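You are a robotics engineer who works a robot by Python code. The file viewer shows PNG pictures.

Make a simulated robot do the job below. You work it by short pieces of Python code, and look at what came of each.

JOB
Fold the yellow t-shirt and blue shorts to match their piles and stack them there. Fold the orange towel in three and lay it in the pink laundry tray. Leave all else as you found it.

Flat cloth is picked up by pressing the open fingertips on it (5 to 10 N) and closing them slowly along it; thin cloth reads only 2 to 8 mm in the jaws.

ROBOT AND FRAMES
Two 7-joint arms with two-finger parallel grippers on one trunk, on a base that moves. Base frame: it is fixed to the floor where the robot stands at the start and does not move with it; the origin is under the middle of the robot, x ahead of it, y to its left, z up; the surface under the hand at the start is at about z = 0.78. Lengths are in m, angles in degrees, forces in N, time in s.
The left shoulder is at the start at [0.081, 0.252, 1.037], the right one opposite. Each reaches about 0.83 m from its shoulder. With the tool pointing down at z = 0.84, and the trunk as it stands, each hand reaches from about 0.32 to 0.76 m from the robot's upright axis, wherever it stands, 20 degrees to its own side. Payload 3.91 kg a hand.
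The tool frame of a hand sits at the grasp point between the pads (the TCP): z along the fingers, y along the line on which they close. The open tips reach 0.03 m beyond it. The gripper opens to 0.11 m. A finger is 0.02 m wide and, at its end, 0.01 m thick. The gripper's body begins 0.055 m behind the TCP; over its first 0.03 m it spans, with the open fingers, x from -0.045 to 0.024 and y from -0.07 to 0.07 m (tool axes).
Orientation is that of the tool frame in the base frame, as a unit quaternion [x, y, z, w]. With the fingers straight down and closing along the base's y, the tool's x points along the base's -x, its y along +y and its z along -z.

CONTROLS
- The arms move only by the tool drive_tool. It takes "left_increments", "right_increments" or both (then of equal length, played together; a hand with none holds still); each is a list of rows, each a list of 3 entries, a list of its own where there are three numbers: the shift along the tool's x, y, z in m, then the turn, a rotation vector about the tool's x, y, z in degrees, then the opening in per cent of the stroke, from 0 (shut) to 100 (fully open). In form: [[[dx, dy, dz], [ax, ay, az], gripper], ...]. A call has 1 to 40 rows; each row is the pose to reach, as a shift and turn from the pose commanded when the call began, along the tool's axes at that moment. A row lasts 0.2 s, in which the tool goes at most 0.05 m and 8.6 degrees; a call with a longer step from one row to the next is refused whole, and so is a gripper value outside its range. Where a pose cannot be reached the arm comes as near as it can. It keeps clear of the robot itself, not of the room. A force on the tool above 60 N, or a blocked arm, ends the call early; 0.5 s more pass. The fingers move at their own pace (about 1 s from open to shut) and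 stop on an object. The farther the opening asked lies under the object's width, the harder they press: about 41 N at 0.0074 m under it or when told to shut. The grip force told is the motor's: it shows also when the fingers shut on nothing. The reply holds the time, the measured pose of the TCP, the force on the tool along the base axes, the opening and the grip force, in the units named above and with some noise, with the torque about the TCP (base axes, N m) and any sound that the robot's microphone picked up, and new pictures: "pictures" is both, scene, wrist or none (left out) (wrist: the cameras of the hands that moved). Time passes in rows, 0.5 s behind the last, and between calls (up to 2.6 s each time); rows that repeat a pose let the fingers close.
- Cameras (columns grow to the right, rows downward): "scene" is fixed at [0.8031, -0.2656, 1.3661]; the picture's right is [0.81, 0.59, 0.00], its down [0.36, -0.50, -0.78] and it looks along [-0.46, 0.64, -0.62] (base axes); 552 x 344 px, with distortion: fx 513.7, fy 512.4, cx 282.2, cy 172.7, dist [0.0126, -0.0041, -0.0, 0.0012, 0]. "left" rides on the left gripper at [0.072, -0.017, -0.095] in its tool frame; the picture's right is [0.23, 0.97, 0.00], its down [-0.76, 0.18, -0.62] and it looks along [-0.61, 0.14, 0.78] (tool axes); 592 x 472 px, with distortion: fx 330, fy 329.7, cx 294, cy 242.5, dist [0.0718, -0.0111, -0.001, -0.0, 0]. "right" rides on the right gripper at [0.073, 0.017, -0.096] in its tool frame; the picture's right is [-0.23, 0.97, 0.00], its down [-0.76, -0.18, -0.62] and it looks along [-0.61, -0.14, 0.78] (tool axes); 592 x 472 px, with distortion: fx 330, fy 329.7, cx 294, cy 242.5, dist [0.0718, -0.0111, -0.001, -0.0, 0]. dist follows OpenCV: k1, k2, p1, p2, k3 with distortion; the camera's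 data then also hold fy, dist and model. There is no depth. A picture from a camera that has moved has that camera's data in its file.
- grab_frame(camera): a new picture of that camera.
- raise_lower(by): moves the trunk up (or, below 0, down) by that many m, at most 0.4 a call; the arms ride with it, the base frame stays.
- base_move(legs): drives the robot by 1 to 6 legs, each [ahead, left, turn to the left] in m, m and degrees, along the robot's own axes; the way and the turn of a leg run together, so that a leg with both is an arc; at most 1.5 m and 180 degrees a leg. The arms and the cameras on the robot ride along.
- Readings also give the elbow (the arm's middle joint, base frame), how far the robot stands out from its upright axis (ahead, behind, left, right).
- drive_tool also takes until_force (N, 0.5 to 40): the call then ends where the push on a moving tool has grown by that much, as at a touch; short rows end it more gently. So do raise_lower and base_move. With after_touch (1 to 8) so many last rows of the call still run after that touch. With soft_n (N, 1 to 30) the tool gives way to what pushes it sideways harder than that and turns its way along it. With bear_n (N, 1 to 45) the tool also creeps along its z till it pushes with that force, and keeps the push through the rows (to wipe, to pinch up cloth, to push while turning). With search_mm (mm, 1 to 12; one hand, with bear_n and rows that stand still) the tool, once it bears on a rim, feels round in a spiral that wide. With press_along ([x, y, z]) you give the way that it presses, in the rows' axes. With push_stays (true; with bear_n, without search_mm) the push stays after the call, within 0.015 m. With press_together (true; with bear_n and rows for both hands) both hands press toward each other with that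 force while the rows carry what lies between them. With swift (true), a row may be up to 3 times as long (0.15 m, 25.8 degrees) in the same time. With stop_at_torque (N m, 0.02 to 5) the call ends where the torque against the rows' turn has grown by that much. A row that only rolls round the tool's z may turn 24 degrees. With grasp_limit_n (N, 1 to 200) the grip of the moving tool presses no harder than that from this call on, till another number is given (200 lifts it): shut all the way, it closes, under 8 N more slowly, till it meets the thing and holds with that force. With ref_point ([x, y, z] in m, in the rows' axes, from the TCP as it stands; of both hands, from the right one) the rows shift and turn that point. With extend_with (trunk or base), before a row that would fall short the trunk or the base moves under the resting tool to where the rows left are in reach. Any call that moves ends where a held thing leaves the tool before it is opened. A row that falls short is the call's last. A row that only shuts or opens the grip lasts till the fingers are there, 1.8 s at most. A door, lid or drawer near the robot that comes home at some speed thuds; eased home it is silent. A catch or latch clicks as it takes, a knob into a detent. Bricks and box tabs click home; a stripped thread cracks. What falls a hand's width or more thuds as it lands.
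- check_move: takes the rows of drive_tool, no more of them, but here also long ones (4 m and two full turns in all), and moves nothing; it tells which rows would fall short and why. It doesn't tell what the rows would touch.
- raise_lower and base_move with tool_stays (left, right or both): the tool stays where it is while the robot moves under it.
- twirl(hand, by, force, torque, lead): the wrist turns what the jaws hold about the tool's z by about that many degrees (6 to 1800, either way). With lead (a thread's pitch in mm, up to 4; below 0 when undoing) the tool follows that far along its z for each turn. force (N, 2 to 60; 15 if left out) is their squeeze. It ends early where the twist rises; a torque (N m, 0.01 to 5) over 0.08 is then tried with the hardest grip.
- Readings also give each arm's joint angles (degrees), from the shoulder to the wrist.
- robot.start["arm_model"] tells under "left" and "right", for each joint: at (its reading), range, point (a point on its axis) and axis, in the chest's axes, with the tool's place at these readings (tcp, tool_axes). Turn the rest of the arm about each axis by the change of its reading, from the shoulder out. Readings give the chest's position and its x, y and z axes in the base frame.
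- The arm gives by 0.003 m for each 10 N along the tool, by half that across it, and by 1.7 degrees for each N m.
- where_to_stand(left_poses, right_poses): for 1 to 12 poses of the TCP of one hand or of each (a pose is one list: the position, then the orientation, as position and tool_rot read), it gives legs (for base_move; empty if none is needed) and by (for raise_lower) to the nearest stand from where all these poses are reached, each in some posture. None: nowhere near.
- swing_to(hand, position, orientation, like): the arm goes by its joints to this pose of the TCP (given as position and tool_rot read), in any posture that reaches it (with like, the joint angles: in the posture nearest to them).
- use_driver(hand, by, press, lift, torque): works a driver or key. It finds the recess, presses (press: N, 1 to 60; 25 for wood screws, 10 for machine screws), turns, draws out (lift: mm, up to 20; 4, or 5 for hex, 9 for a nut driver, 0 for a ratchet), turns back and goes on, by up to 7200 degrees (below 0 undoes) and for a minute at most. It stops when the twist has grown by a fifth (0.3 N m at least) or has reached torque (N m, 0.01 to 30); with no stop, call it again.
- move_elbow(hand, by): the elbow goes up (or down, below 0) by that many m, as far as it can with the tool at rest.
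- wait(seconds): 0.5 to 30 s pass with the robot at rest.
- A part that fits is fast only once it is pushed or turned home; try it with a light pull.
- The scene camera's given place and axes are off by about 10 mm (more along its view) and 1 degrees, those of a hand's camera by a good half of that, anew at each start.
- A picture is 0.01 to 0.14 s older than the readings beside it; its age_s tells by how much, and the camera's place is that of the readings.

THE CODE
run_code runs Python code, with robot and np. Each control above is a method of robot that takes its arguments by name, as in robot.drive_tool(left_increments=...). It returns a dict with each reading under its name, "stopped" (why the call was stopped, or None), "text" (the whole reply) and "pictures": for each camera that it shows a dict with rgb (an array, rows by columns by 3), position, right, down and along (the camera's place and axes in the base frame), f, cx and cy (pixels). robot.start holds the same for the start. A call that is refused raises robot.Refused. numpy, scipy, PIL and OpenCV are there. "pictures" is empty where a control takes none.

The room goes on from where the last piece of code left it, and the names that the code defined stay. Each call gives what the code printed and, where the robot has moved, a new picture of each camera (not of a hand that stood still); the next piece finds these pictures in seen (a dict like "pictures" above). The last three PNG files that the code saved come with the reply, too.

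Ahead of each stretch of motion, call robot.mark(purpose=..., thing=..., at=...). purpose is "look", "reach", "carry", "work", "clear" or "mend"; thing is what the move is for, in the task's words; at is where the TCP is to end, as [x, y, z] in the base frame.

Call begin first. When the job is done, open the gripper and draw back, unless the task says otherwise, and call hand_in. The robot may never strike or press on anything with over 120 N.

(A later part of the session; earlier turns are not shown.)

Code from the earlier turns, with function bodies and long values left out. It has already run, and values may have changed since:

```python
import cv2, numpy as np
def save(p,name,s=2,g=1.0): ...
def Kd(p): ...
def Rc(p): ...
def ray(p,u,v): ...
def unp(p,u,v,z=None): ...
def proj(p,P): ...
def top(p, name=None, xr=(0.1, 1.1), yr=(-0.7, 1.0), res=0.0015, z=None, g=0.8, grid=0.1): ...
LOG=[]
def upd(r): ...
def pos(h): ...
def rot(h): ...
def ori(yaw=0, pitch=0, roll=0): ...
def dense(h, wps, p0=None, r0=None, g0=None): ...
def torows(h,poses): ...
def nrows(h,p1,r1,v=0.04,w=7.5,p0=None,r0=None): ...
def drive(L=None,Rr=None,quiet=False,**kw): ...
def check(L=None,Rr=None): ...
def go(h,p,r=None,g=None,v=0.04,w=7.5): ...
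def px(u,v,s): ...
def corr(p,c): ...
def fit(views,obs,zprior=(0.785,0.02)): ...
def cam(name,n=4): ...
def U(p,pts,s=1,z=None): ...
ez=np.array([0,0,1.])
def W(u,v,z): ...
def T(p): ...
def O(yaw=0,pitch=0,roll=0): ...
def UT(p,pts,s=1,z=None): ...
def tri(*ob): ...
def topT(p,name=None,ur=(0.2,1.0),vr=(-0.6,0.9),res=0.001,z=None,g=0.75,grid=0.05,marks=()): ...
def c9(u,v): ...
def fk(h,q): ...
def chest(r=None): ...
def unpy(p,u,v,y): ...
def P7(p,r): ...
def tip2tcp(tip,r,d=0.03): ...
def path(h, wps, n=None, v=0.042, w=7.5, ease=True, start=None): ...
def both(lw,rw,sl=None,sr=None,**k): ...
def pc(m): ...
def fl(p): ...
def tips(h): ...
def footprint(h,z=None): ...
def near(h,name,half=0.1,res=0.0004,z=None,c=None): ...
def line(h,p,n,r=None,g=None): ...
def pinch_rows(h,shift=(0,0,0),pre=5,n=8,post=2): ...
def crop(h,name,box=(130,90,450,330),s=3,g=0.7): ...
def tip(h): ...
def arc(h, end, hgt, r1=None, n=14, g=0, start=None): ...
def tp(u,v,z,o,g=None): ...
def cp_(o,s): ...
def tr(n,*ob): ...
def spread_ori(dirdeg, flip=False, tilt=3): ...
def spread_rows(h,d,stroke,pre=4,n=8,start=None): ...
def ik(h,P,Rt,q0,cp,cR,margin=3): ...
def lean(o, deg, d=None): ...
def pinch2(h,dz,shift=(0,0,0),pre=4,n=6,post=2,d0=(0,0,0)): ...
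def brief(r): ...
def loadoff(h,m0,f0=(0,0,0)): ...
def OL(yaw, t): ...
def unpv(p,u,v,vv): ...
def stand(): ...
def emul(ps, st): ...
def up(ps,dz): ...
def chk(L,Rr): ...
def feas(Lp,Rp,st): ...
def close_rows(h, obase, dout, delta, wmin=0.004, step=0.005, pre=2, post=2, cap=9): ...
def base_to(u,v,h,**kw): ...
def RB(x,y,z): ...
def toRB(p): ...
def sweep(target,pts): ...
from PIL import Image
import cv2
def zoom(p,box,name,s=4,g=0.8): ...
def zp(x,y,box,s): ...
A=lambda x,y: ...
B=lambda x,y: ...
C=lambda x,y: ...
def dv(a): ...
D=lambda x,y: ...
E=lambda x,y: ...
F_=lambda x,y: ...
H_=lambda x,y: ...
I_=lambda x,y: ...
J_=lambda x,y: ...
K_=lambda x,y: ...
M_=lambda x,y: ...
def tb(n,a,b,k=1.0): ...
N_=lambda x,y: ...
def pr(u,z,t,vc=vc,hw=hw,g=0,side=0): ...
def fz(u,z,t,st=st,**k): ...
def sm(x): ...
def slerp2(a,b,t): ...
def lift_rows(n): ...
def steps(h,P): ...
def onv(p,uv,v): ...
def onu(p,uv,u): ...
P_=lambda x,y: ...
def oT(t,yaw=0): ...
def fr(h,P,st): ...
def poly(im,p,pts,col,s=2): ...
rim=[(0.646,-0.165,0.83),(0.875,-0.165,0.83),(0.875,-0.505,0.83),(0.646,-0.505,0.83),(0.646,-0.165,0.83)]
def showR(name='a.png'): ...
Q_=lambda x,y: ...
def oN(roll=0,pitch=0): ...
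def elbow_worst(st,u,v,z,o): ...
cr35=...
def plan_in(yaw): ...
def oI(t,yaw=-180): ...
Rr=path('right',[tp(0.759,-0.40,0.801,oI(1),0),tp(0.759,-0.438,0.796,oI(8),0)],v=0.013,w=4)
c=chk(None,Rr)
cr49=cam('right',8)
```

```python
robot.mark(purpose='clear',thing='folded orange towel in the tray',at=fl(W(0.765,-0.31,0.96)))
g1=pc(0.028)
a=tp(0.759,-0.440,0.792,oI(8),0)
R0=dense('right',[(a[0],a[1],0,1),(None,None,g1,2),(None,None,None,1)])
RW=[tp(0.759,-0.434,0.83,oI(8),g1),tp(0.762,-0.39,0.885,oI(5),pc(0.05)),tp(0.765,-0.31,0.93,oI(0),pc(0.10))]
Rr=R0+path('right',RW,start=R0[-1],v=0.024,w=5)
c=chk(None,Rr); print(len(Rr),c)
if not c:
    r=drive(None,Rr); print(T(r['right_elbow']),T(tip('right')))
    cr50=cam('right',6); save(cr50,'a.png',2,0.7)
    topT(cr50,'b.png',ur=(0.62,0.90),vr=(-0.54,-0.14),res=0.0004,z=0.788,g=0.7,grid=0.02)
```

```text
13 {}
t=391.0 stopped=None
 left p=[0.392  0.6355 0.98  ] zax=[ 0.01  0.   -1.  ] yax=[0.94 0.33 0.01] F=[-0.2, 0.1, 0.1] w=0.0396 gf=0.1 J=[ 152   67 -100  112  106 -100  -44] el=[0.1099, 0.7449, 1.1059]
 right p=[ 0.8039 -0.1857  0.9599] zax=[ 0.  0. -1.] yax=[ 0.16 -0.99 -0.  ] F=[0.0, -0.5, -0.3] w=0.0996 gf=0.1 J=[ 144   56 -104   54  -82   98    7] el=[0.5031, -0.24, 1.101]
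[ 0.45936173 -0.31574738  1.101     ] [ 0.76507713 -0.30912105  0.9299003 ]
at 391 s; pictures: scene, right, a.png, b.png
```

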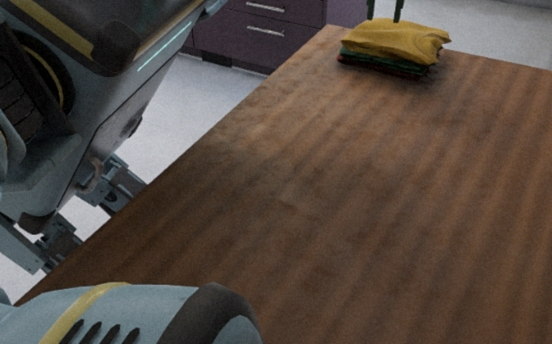

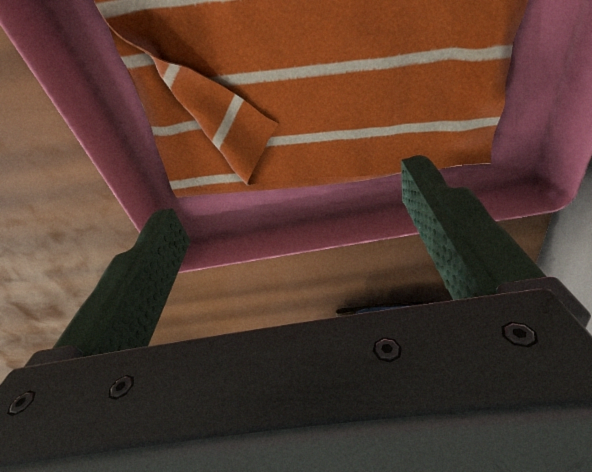

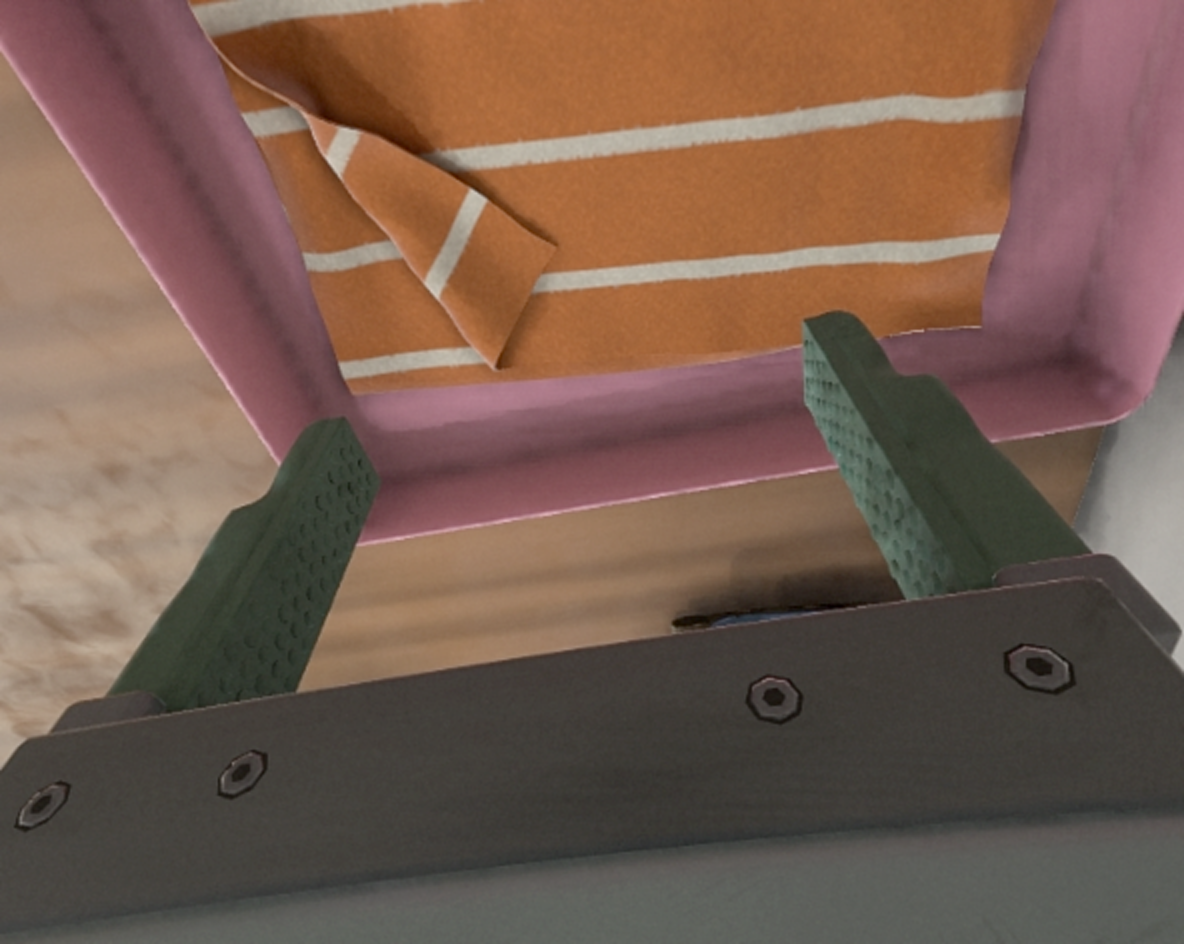

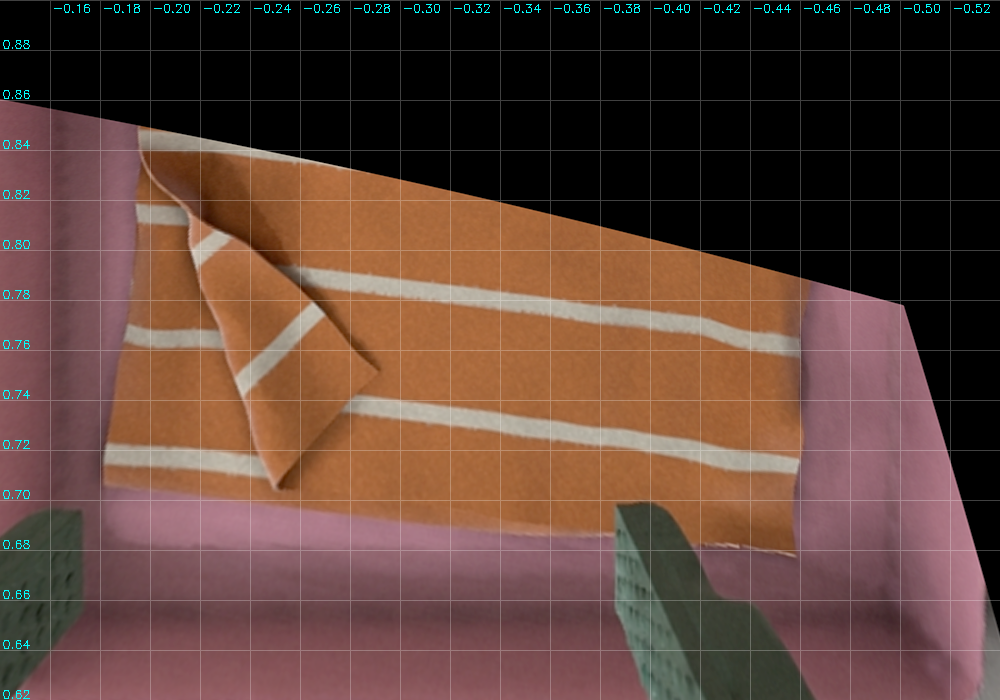

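```python
osp,dsp=spread_ori(115,True,1.5)
print(np.round(T(osp.apply([0,1,0])),3),np.round(T(osp.apply([1,0,0])),3))
robot.mark(purpose='mend',thing='orange towel (turned-over corner)',at=fl(W(0.759,-0.249,0.813)))
Rr=path('right',[tp(0.778,-0.303,0.84,osp,0),tp(0.782,-0.301,0.792,osp,0)],v=0.024,w=6)
c=chk(None,Rr); print(len(Rr),c)
if not c:
    r=drive(None,Rr); print(T(tip('right')))
    cr51=cam('right',4); save(cr51,'a.png',2,0.6)
    topT(cr51,'b.png',ur=(0.66,0.86),vr=(-0.36,-0.14),res=0.0003,z=0.788,g=0.6,grid=0.02,marks=footprint('right'))
```

```text
[ 0.422 -0.906 -0.026] [ 0.906  0.423 -0.   ]
7 {}
t=392.9 stopped=None
 left p=[0.392  0.6356 0.9801] zax=[ 0.01  0.   -1.  ] yax=[0.94 0.33 0.01] F=[0.0, 0.2, 0.3] w=0.0396 gf=0.1 J=[ 152   67 -100  112  106 -100  -44] el=[0.1099, 0.7449, 1.1059]
 right p=[ 0.819  -0.1763  0.821 ] zax=[-0.02  0.02 -1.  ] yax=[ 0.56 -0.83 -0.02] F=[0.4, -0.7, -0.3] w=0.0000 gf=29.8 J=[ 127   54 -103   51  -81   84  -20] el=[0.519, -0.2269, 1.043]
[ 0.78089738 -0.30170496  0.79100817]
at 393 s; pictures: scene, right, a.png, b.png
```

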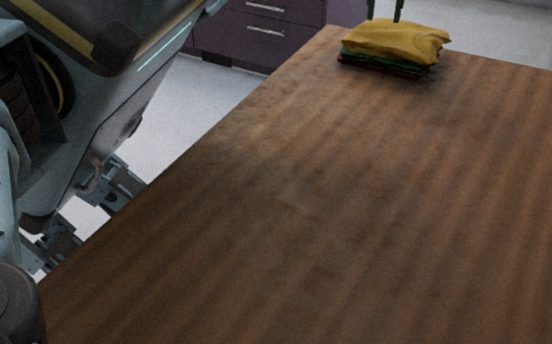

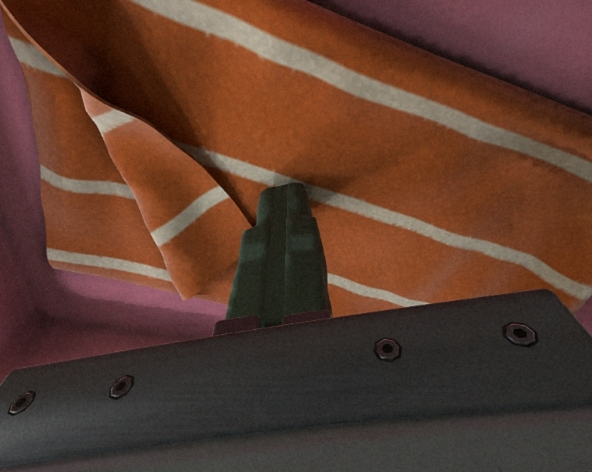

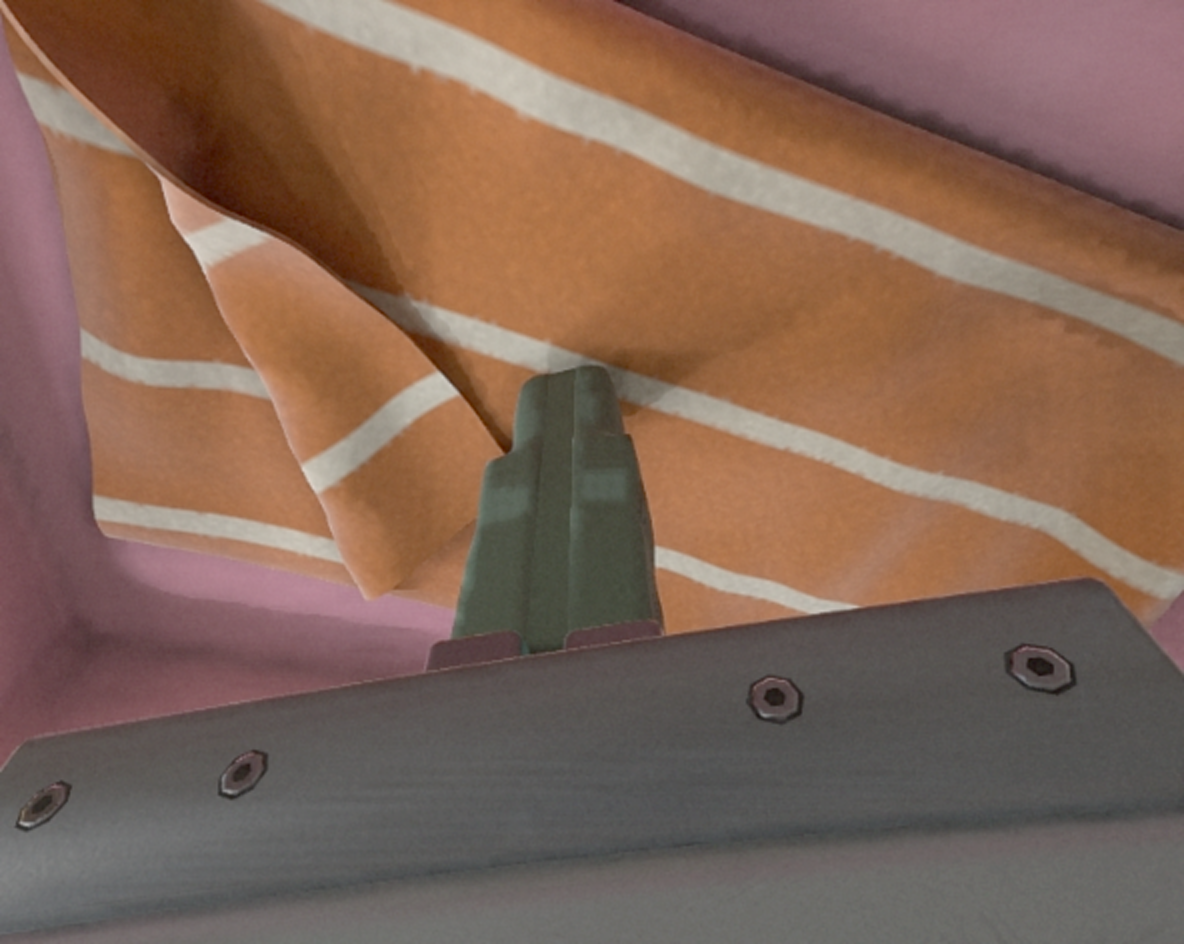

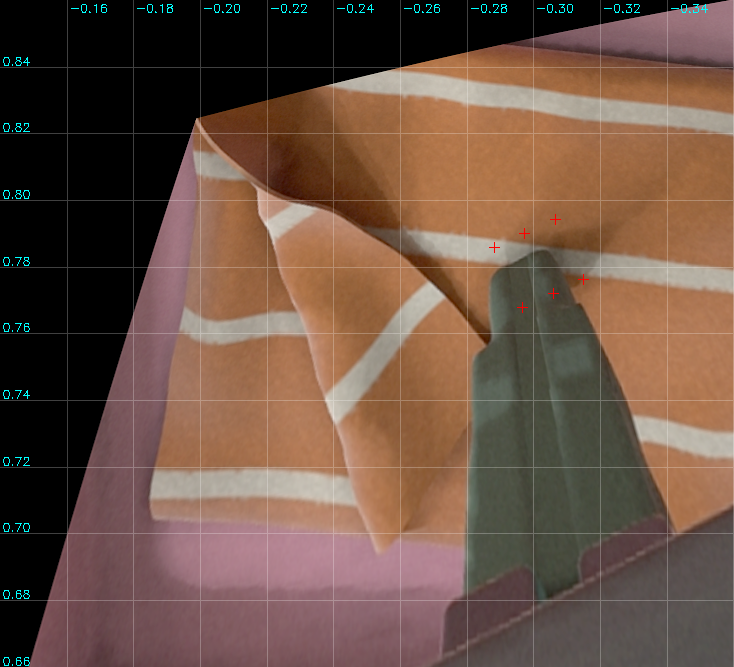

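```python
p0=pos('right')-ez*0.005
rows=[(p0,osp,0)]+spread_rows('right',dsp,0.108,pre=4,n=10,start=(p0,osp))
c=chk(None,rows); print(len(rows),c)
if not c:
    r=drive(None,rows,bear_n=2.5); print(T(tip('right')))
    cr52=cam('right',3); save(cr52,'a.png',2,0.6)
```

```text
15 {}
t=396.3 stopped=None
 left p=[0.3919 0.6355 0.9801] zax=[ 0.01  0.   -1.  ] yax=[0.94 0.33 0.01] F=[-0.4, 0.2, 0.4] w=0.0396 gf=0.0 J=[ 152   67 -100  112  106 -100  -44] el=[0.1099, 0.7449, 1.1059]
 right p=[ 0.7894 -0.1327  0.8161] zax=[-0.01  0.02 -1.  ] yax=[ 0.56 -0.83 -0.03] F=[0.4, -0.6, 1.7] w=0.1083 gf=0.3 J=[ 128   59 -102   67  -83   82   -8] el=[0.506, -0.2471, 1.044]
[ 0.75858455 -0.25387576  0.78610961]
at 396 s; pictures: scene, right, a.png
```

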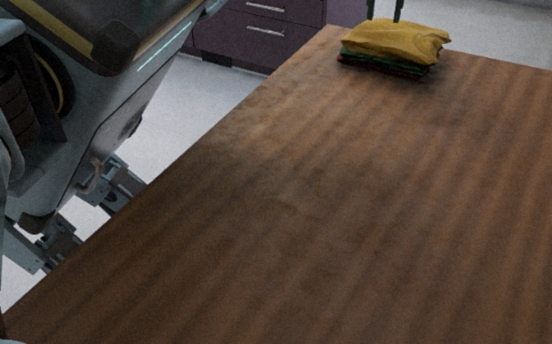

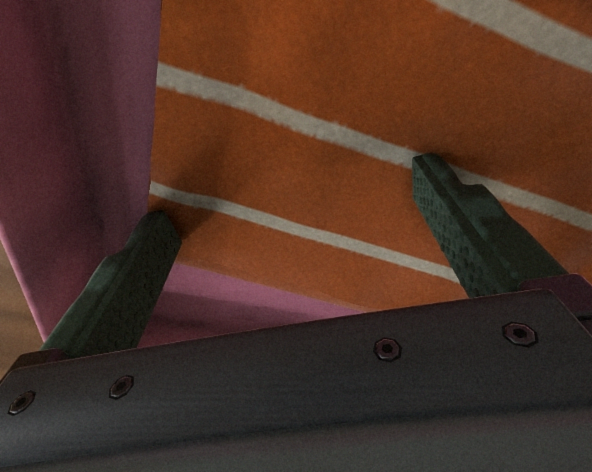

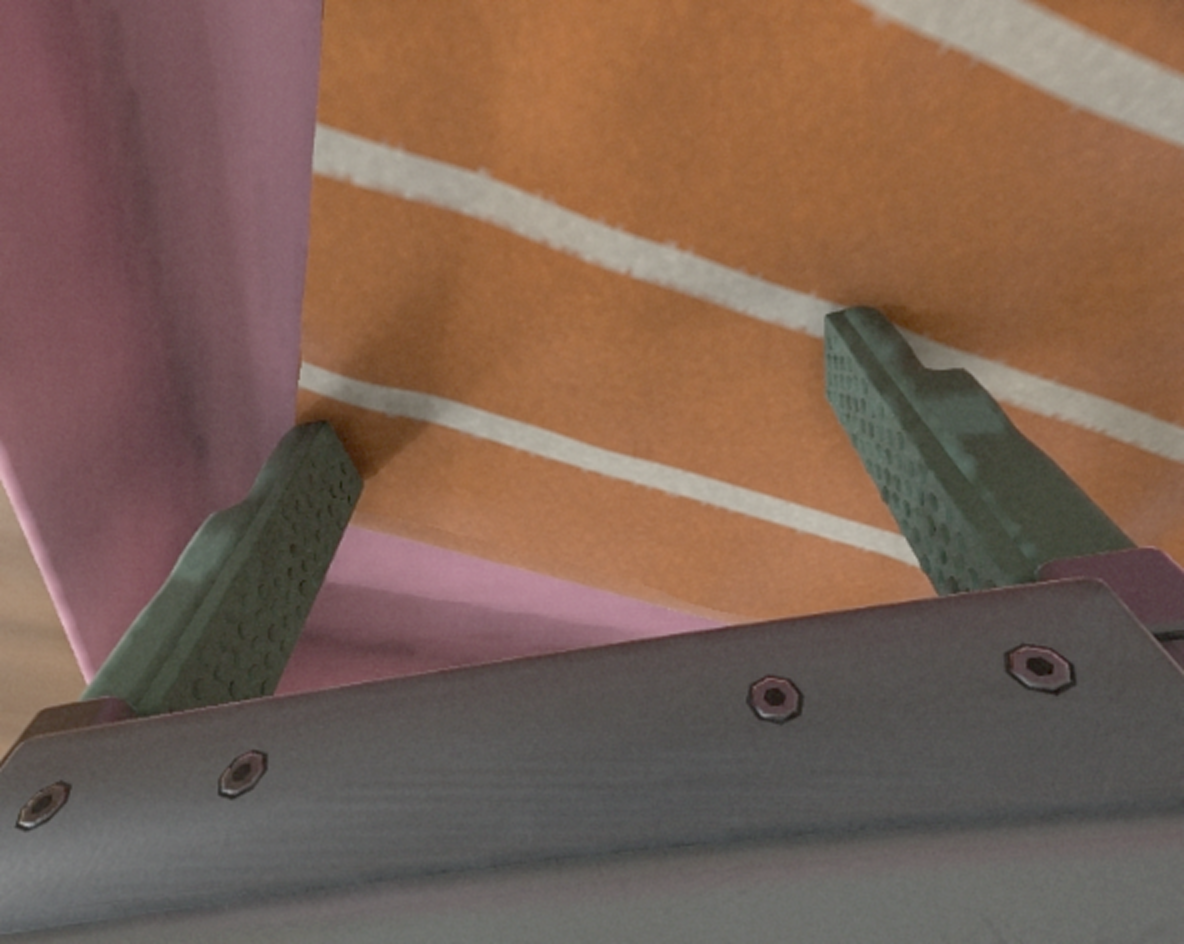

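```python
robot.mark(purpose='clear',thing='folded orange towel in the tray',at=fl(W(0.68,-0.23,1.03)))
tq=T(tip('right'))
Rr=path('right',[tp(tq[0],tq[1],0.83,rot('right'),pc(0.108)),tp(0.73,-0.245,0.92,O(-125),100),tp(0.68,-0.23,1.0,O(-92),100)],v=0.03,w=7.5)
c=chk(None,Rr); print(len(Rr),c,elbow_worst(stand(),0.68,-0.23,1.0,O(-92)))
if not c:
    r=drive(None,Rr); print(T(r['right_elbow']),T(tip('right')))
    cr53=cam('right',8); save(cr53,'a.png',2,0.7)
    topT(cr53,'b.png',ur=(0.62,0.90),vr=(-0.54,-0.14),res=0.0004,z=0.788,g=0.7,grid=0.02)
```

```text
11 {} (np.float64(0.515), np.float64(-0.349))
t=399.1 stopped=None
 left p=[0.3921 0.6354 0.9801] zax=[ 0.01  0.   -1.  ] yax=[0.94 0.33 0.01] F=[-0.3, 0.3, -0.1] w=0.0396 gf=0.0 J=[ 152   67 -100  112  106 -100  -44] el=[0.1098, 0.745, 1.1051]
 right p=[ 0.7074 -0.1209  1.0291] zax=[ 0.01  0.   -1.  ] yax=[0.99 0.12 0.01] F=[0.5, 0.0, -0.3] w=0.1083 gf=0.1 J=[150  65 -94  85 -80 110 -57] el=[0.4681, -0.2819, 1.1071]
[ 0.41823804 -0.35165632  1.1071    ] [ 0.67995472 -0.23000489  0.9991006 ]
at 399 s; pictures: scene, right, a.png, b.png
```

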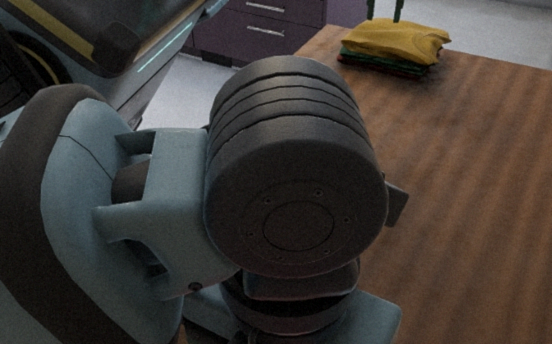

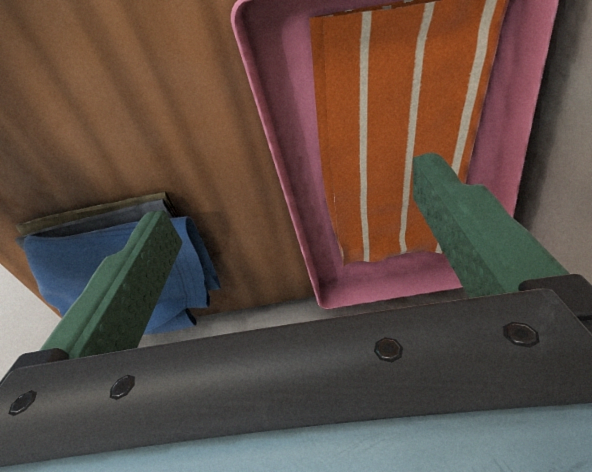

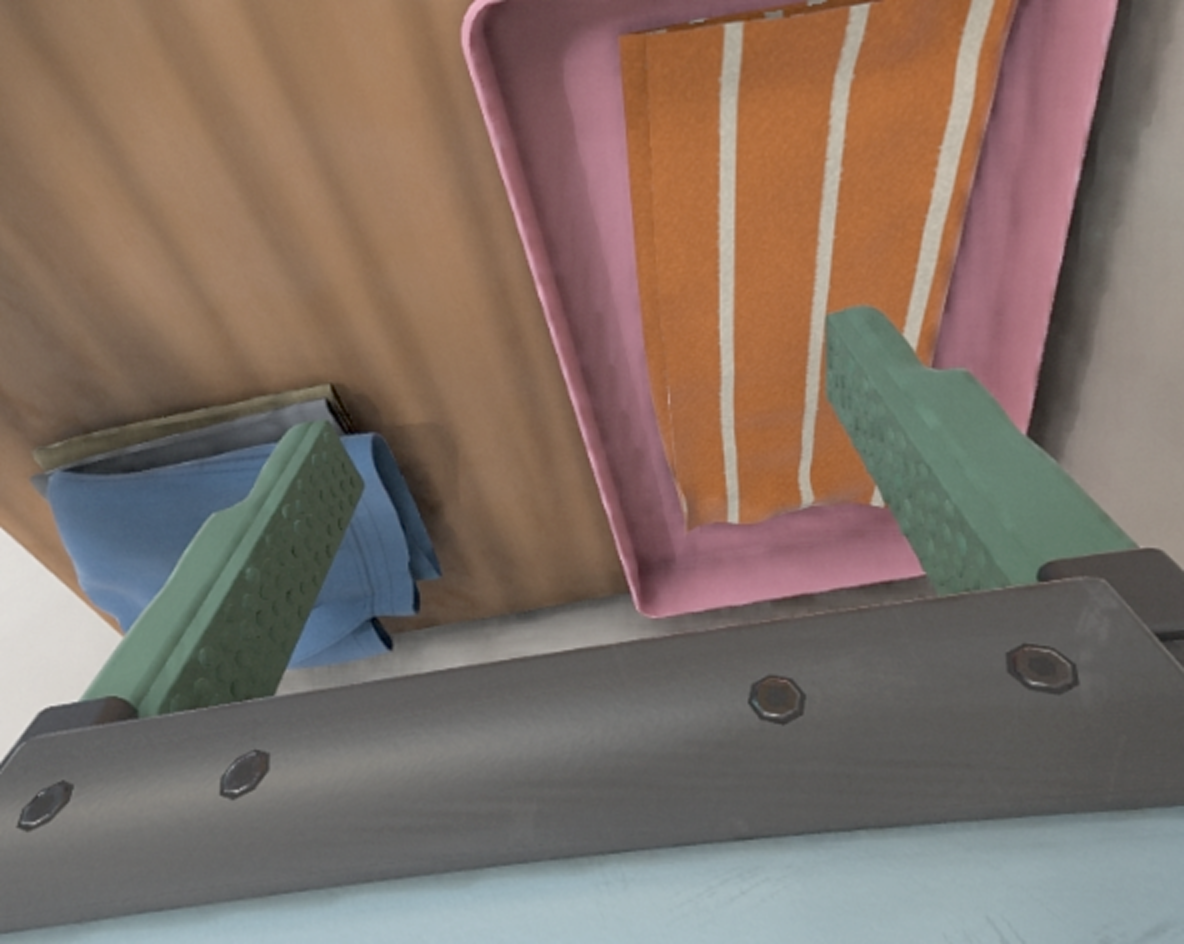

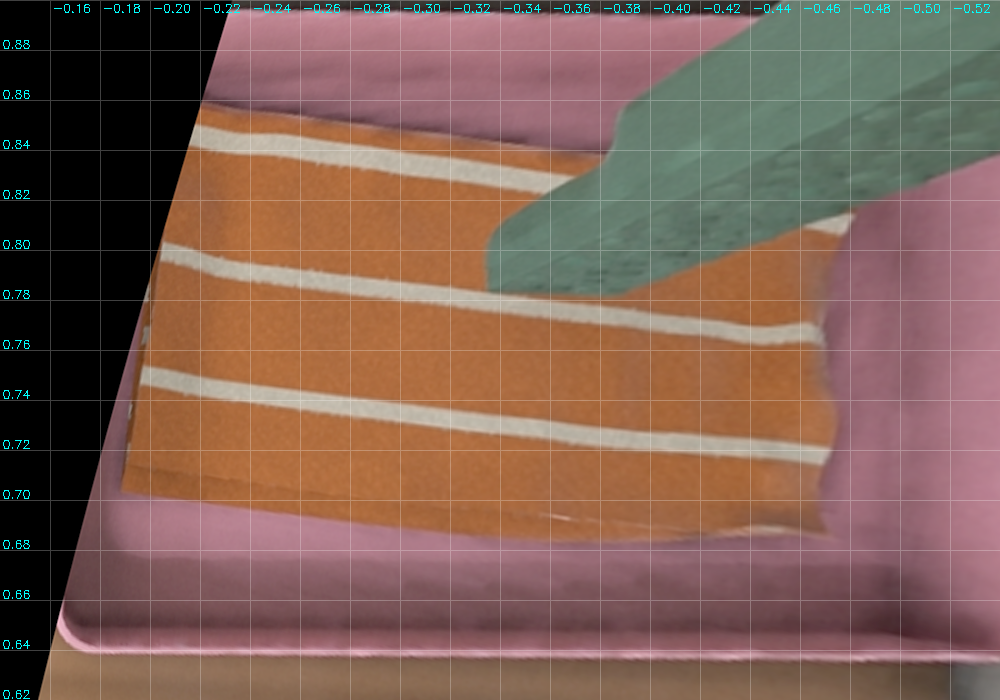

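```python
im=((cr53['rgb']/255.)**0.7*255).astype(np.uint8); im=cv2.resize(im,None,fx=2,fy=2,interpolation=cv2.INTER_CUBIC)
poly(im,cr53,rim,(0,255,0)); Image.fromarray(im).save('a.png')
topT(cr53,'b.png',ur=(0.24,0.64),vr=(-0.58,-0.24),res=0.0004,z=0.815,g=0.6,grid=0.02)
cs54=cam('scene',10); zoom(cs54,(320,0,470,100),'c.png',7,0.6)
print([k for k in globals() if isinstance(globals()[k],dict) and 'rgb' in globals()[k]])
```

```text
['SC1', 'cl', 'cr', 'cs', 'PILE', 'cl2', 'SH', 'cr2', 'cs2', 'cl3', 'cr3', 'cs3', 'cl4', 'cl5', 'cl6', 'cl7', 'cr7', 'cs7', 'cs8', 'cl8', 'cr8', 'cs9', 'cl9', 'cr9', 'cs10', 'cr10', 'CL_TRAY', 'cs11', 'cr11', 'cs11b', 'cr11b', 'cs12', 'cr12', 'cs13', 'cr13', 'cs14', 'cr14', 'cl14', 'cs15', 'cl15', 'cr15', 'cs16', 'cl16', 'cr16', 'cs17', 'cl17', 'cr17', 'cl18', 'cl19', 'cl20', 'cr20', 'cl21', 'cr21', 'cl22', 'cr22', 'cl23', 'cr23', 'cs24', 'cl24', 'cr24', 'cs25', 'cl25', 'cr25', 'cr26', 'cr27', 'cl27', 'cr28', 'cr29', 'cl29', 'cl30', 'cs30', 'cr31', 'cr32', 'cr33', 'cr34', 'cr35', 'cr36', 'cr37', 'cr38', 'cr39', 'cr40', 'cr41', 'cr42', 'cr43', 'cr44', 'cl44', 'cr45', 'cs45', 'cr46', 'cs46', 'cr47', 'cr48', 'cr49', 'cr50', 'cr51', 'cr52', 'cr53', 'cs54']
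at 399 s; pictures: a.png, b.png, c.png
```

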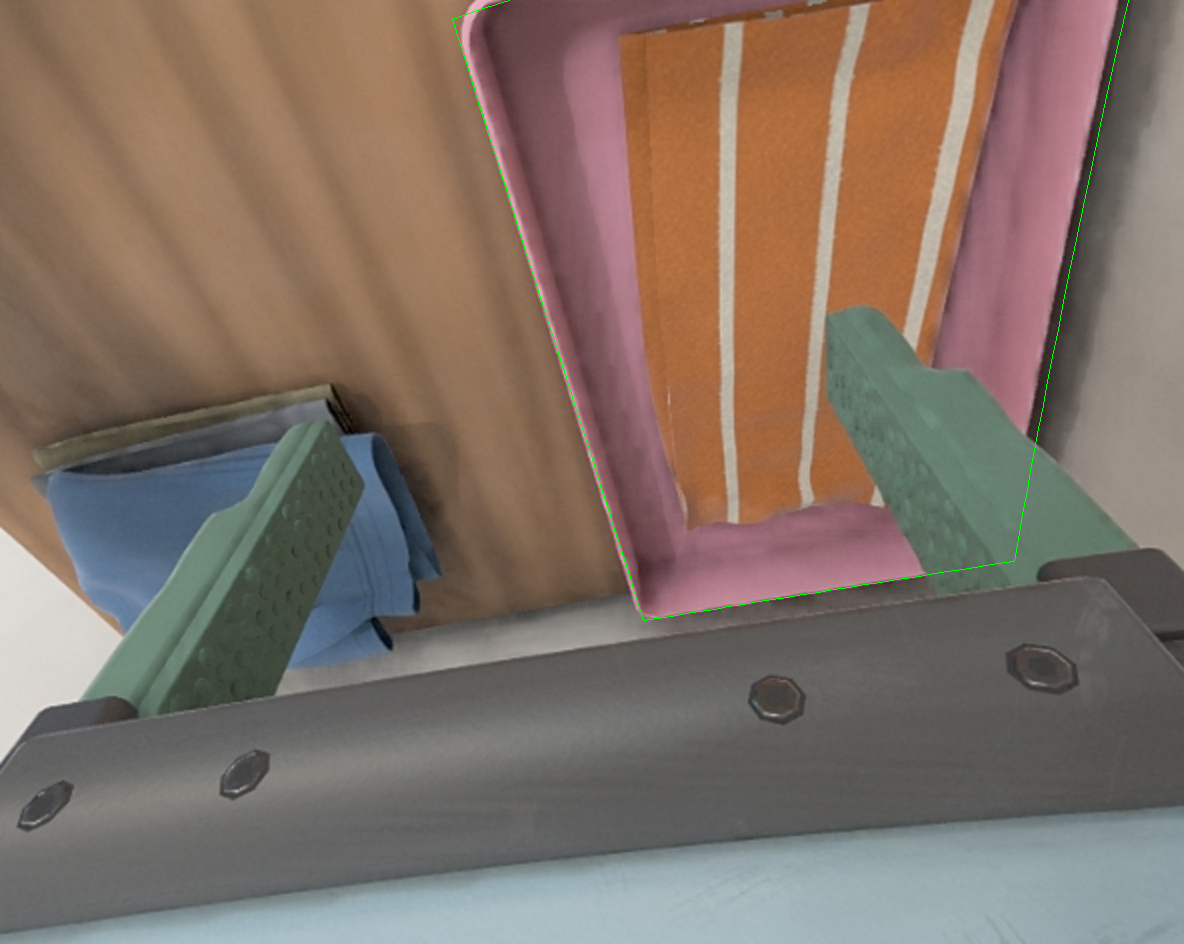

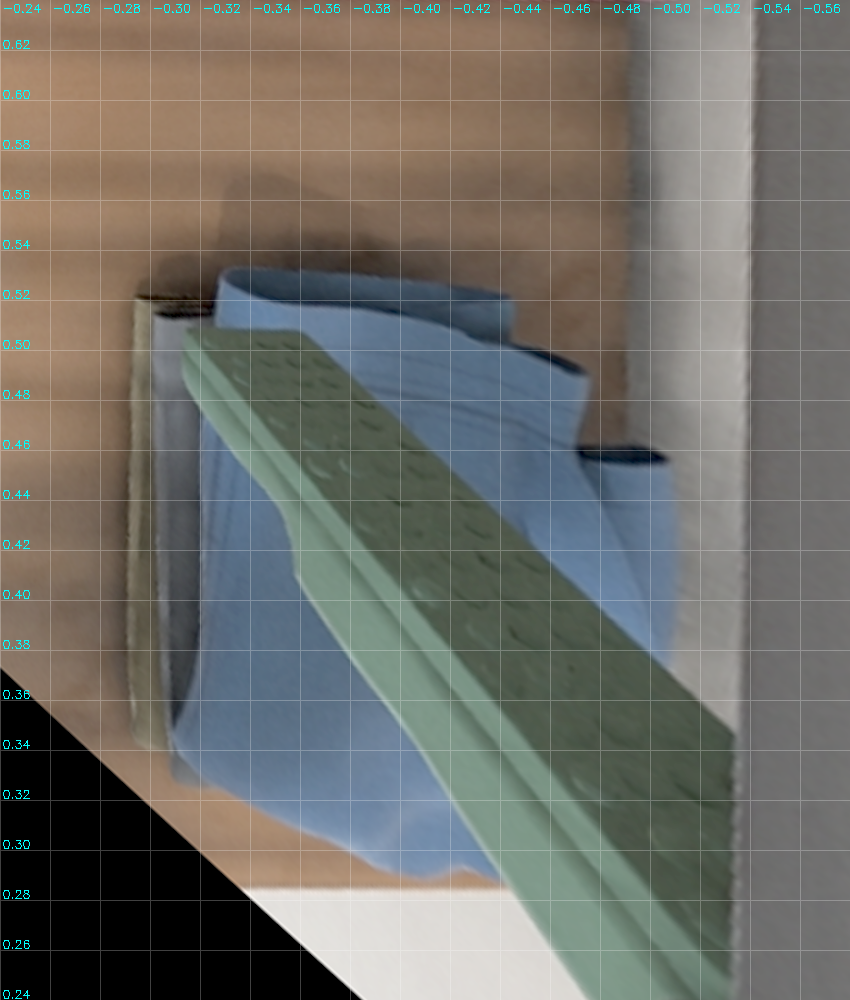

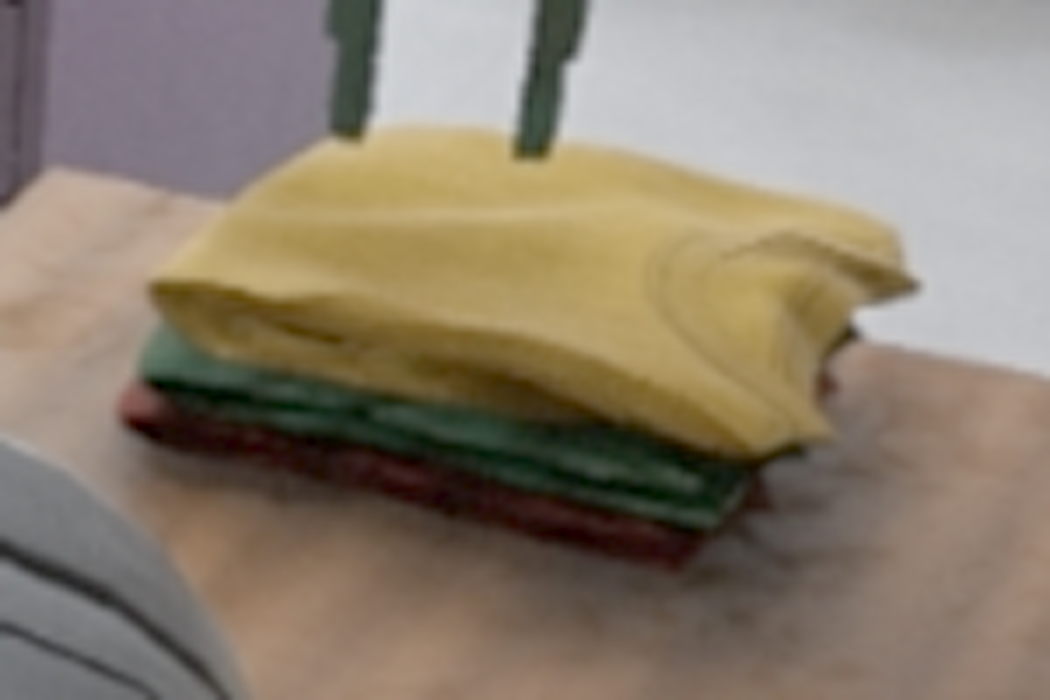

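```python
robot.mark(purpose='clear',thing='hands away from the laundry',at=fl(W(0.55,-0.09,1.0)))
L,Rr=both([tp(0.46,0.45,0.97,O(-85),100)],[tp(0.55,-0.09,0.975,O(-85),100)],v=0.035)
c=chk(L,Rr); print(len(L),c,elbow_worst(stand(),0.55,-0.09,0.975,O(-85)))
if not c:
    r=drive(L,Rr); print(T(r['right_elbow']))
    crF=cam('right',6); save(crF,'a.png',2,0.7); csF=cam('scene',6); save(csF,'s.png',2,0.7)
print([ (round(l.get('time',0),1),l[k]) for l in LOG for k in l if 'sound' in k.lower() or 'heard' in k.lower()][:20])
print([l['stopped'] for l in LOG if l.get('stopped')])
```

```text
6 {} (np.float64(0.367), np.float64(-0.352))
t=400.8 stopped=None
 left p=[0.3836 0.5167 0.9992] zax=[ 0.01  0.   -1.  ] yax=[0.97 0.24 0.01] F=[-0.1, 0.1, 0.0] w=0.1099 gf=0.1 J=[154  56 -96 123 114 -97 -28] el=[0.1611, 0.725, 1.1411]
 right p=[ 0.5572 -0.0023  1.0056] zax=[-0.01 -0.   -1.  ] yax=[ 0.97  0.24 -0.01] F=[-0.2, -0.1, -0.1] w=0.1083 gf=0.1 J=[151  66 -91 121 -68 104 -27] el=[0.4649, -0.284, 1.1109]
[ 0.41474892 -0.35322987  1.1109    ]
[]
["stopped in row 6 (left hand): the force on the tool changed by as much as was asked; the commanded pose now lies on the row's line, as far along as the tool got"]
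at 401 s; pictures: scene, right, left, a.png, s.png
```

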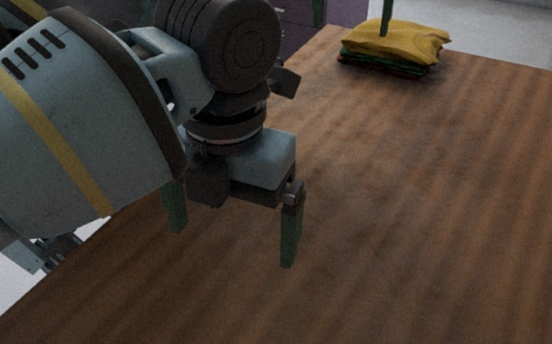

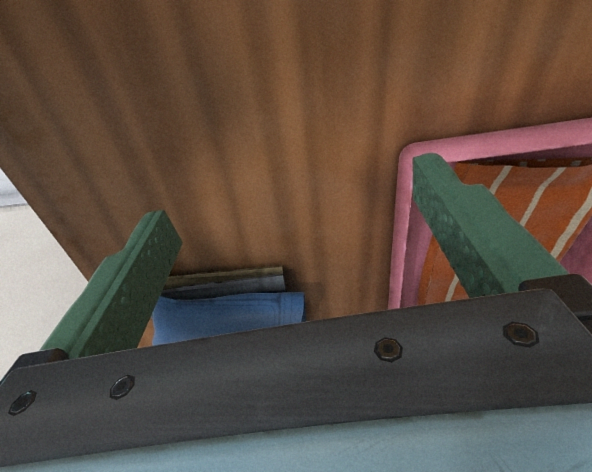

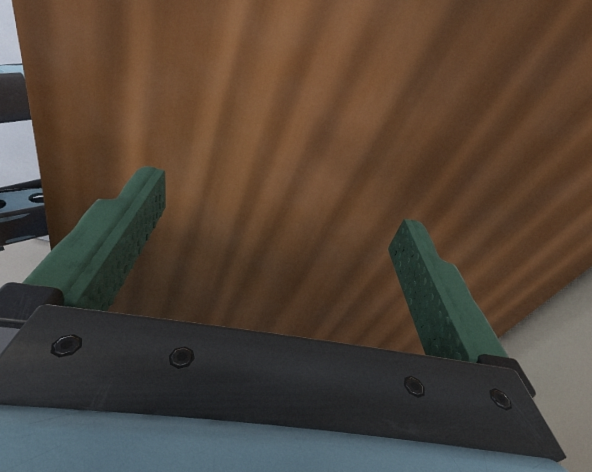

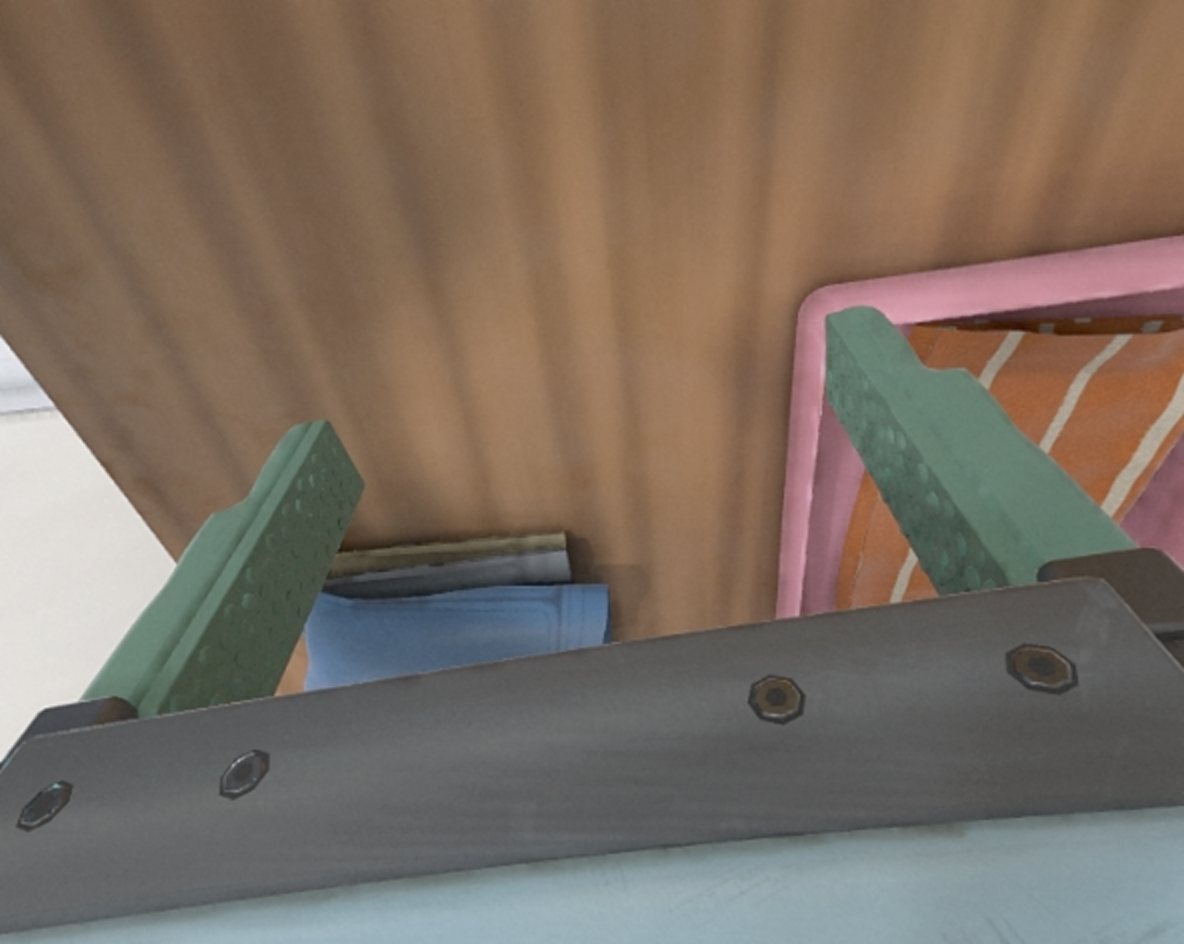

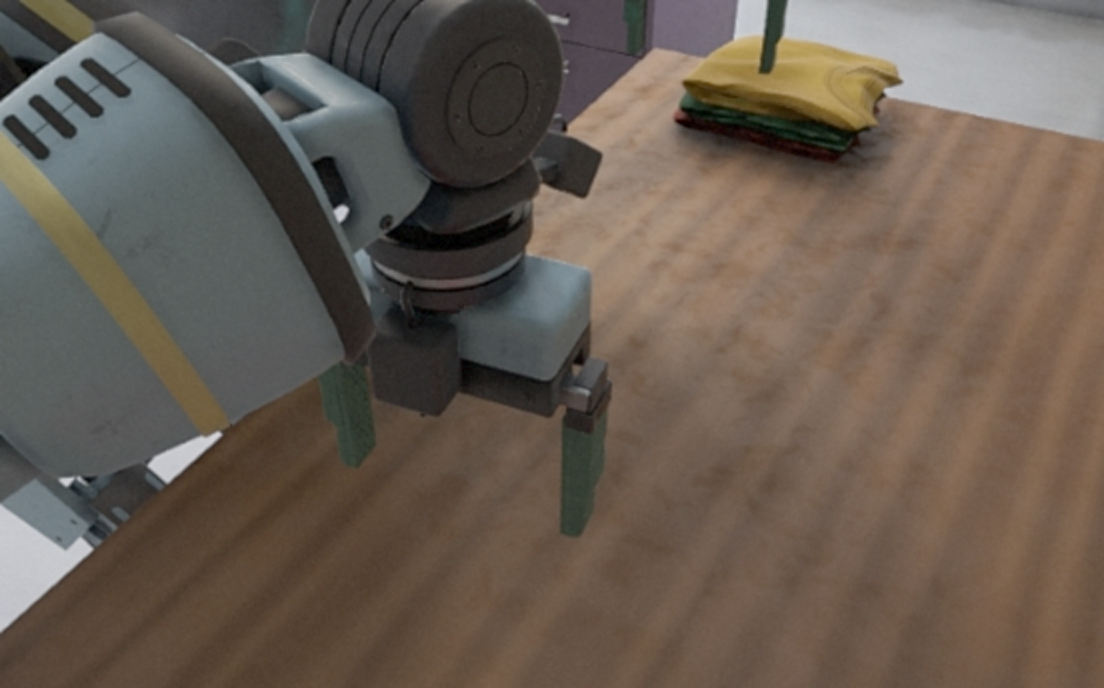

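Request:
hand_in()

```text
Handed in.
```

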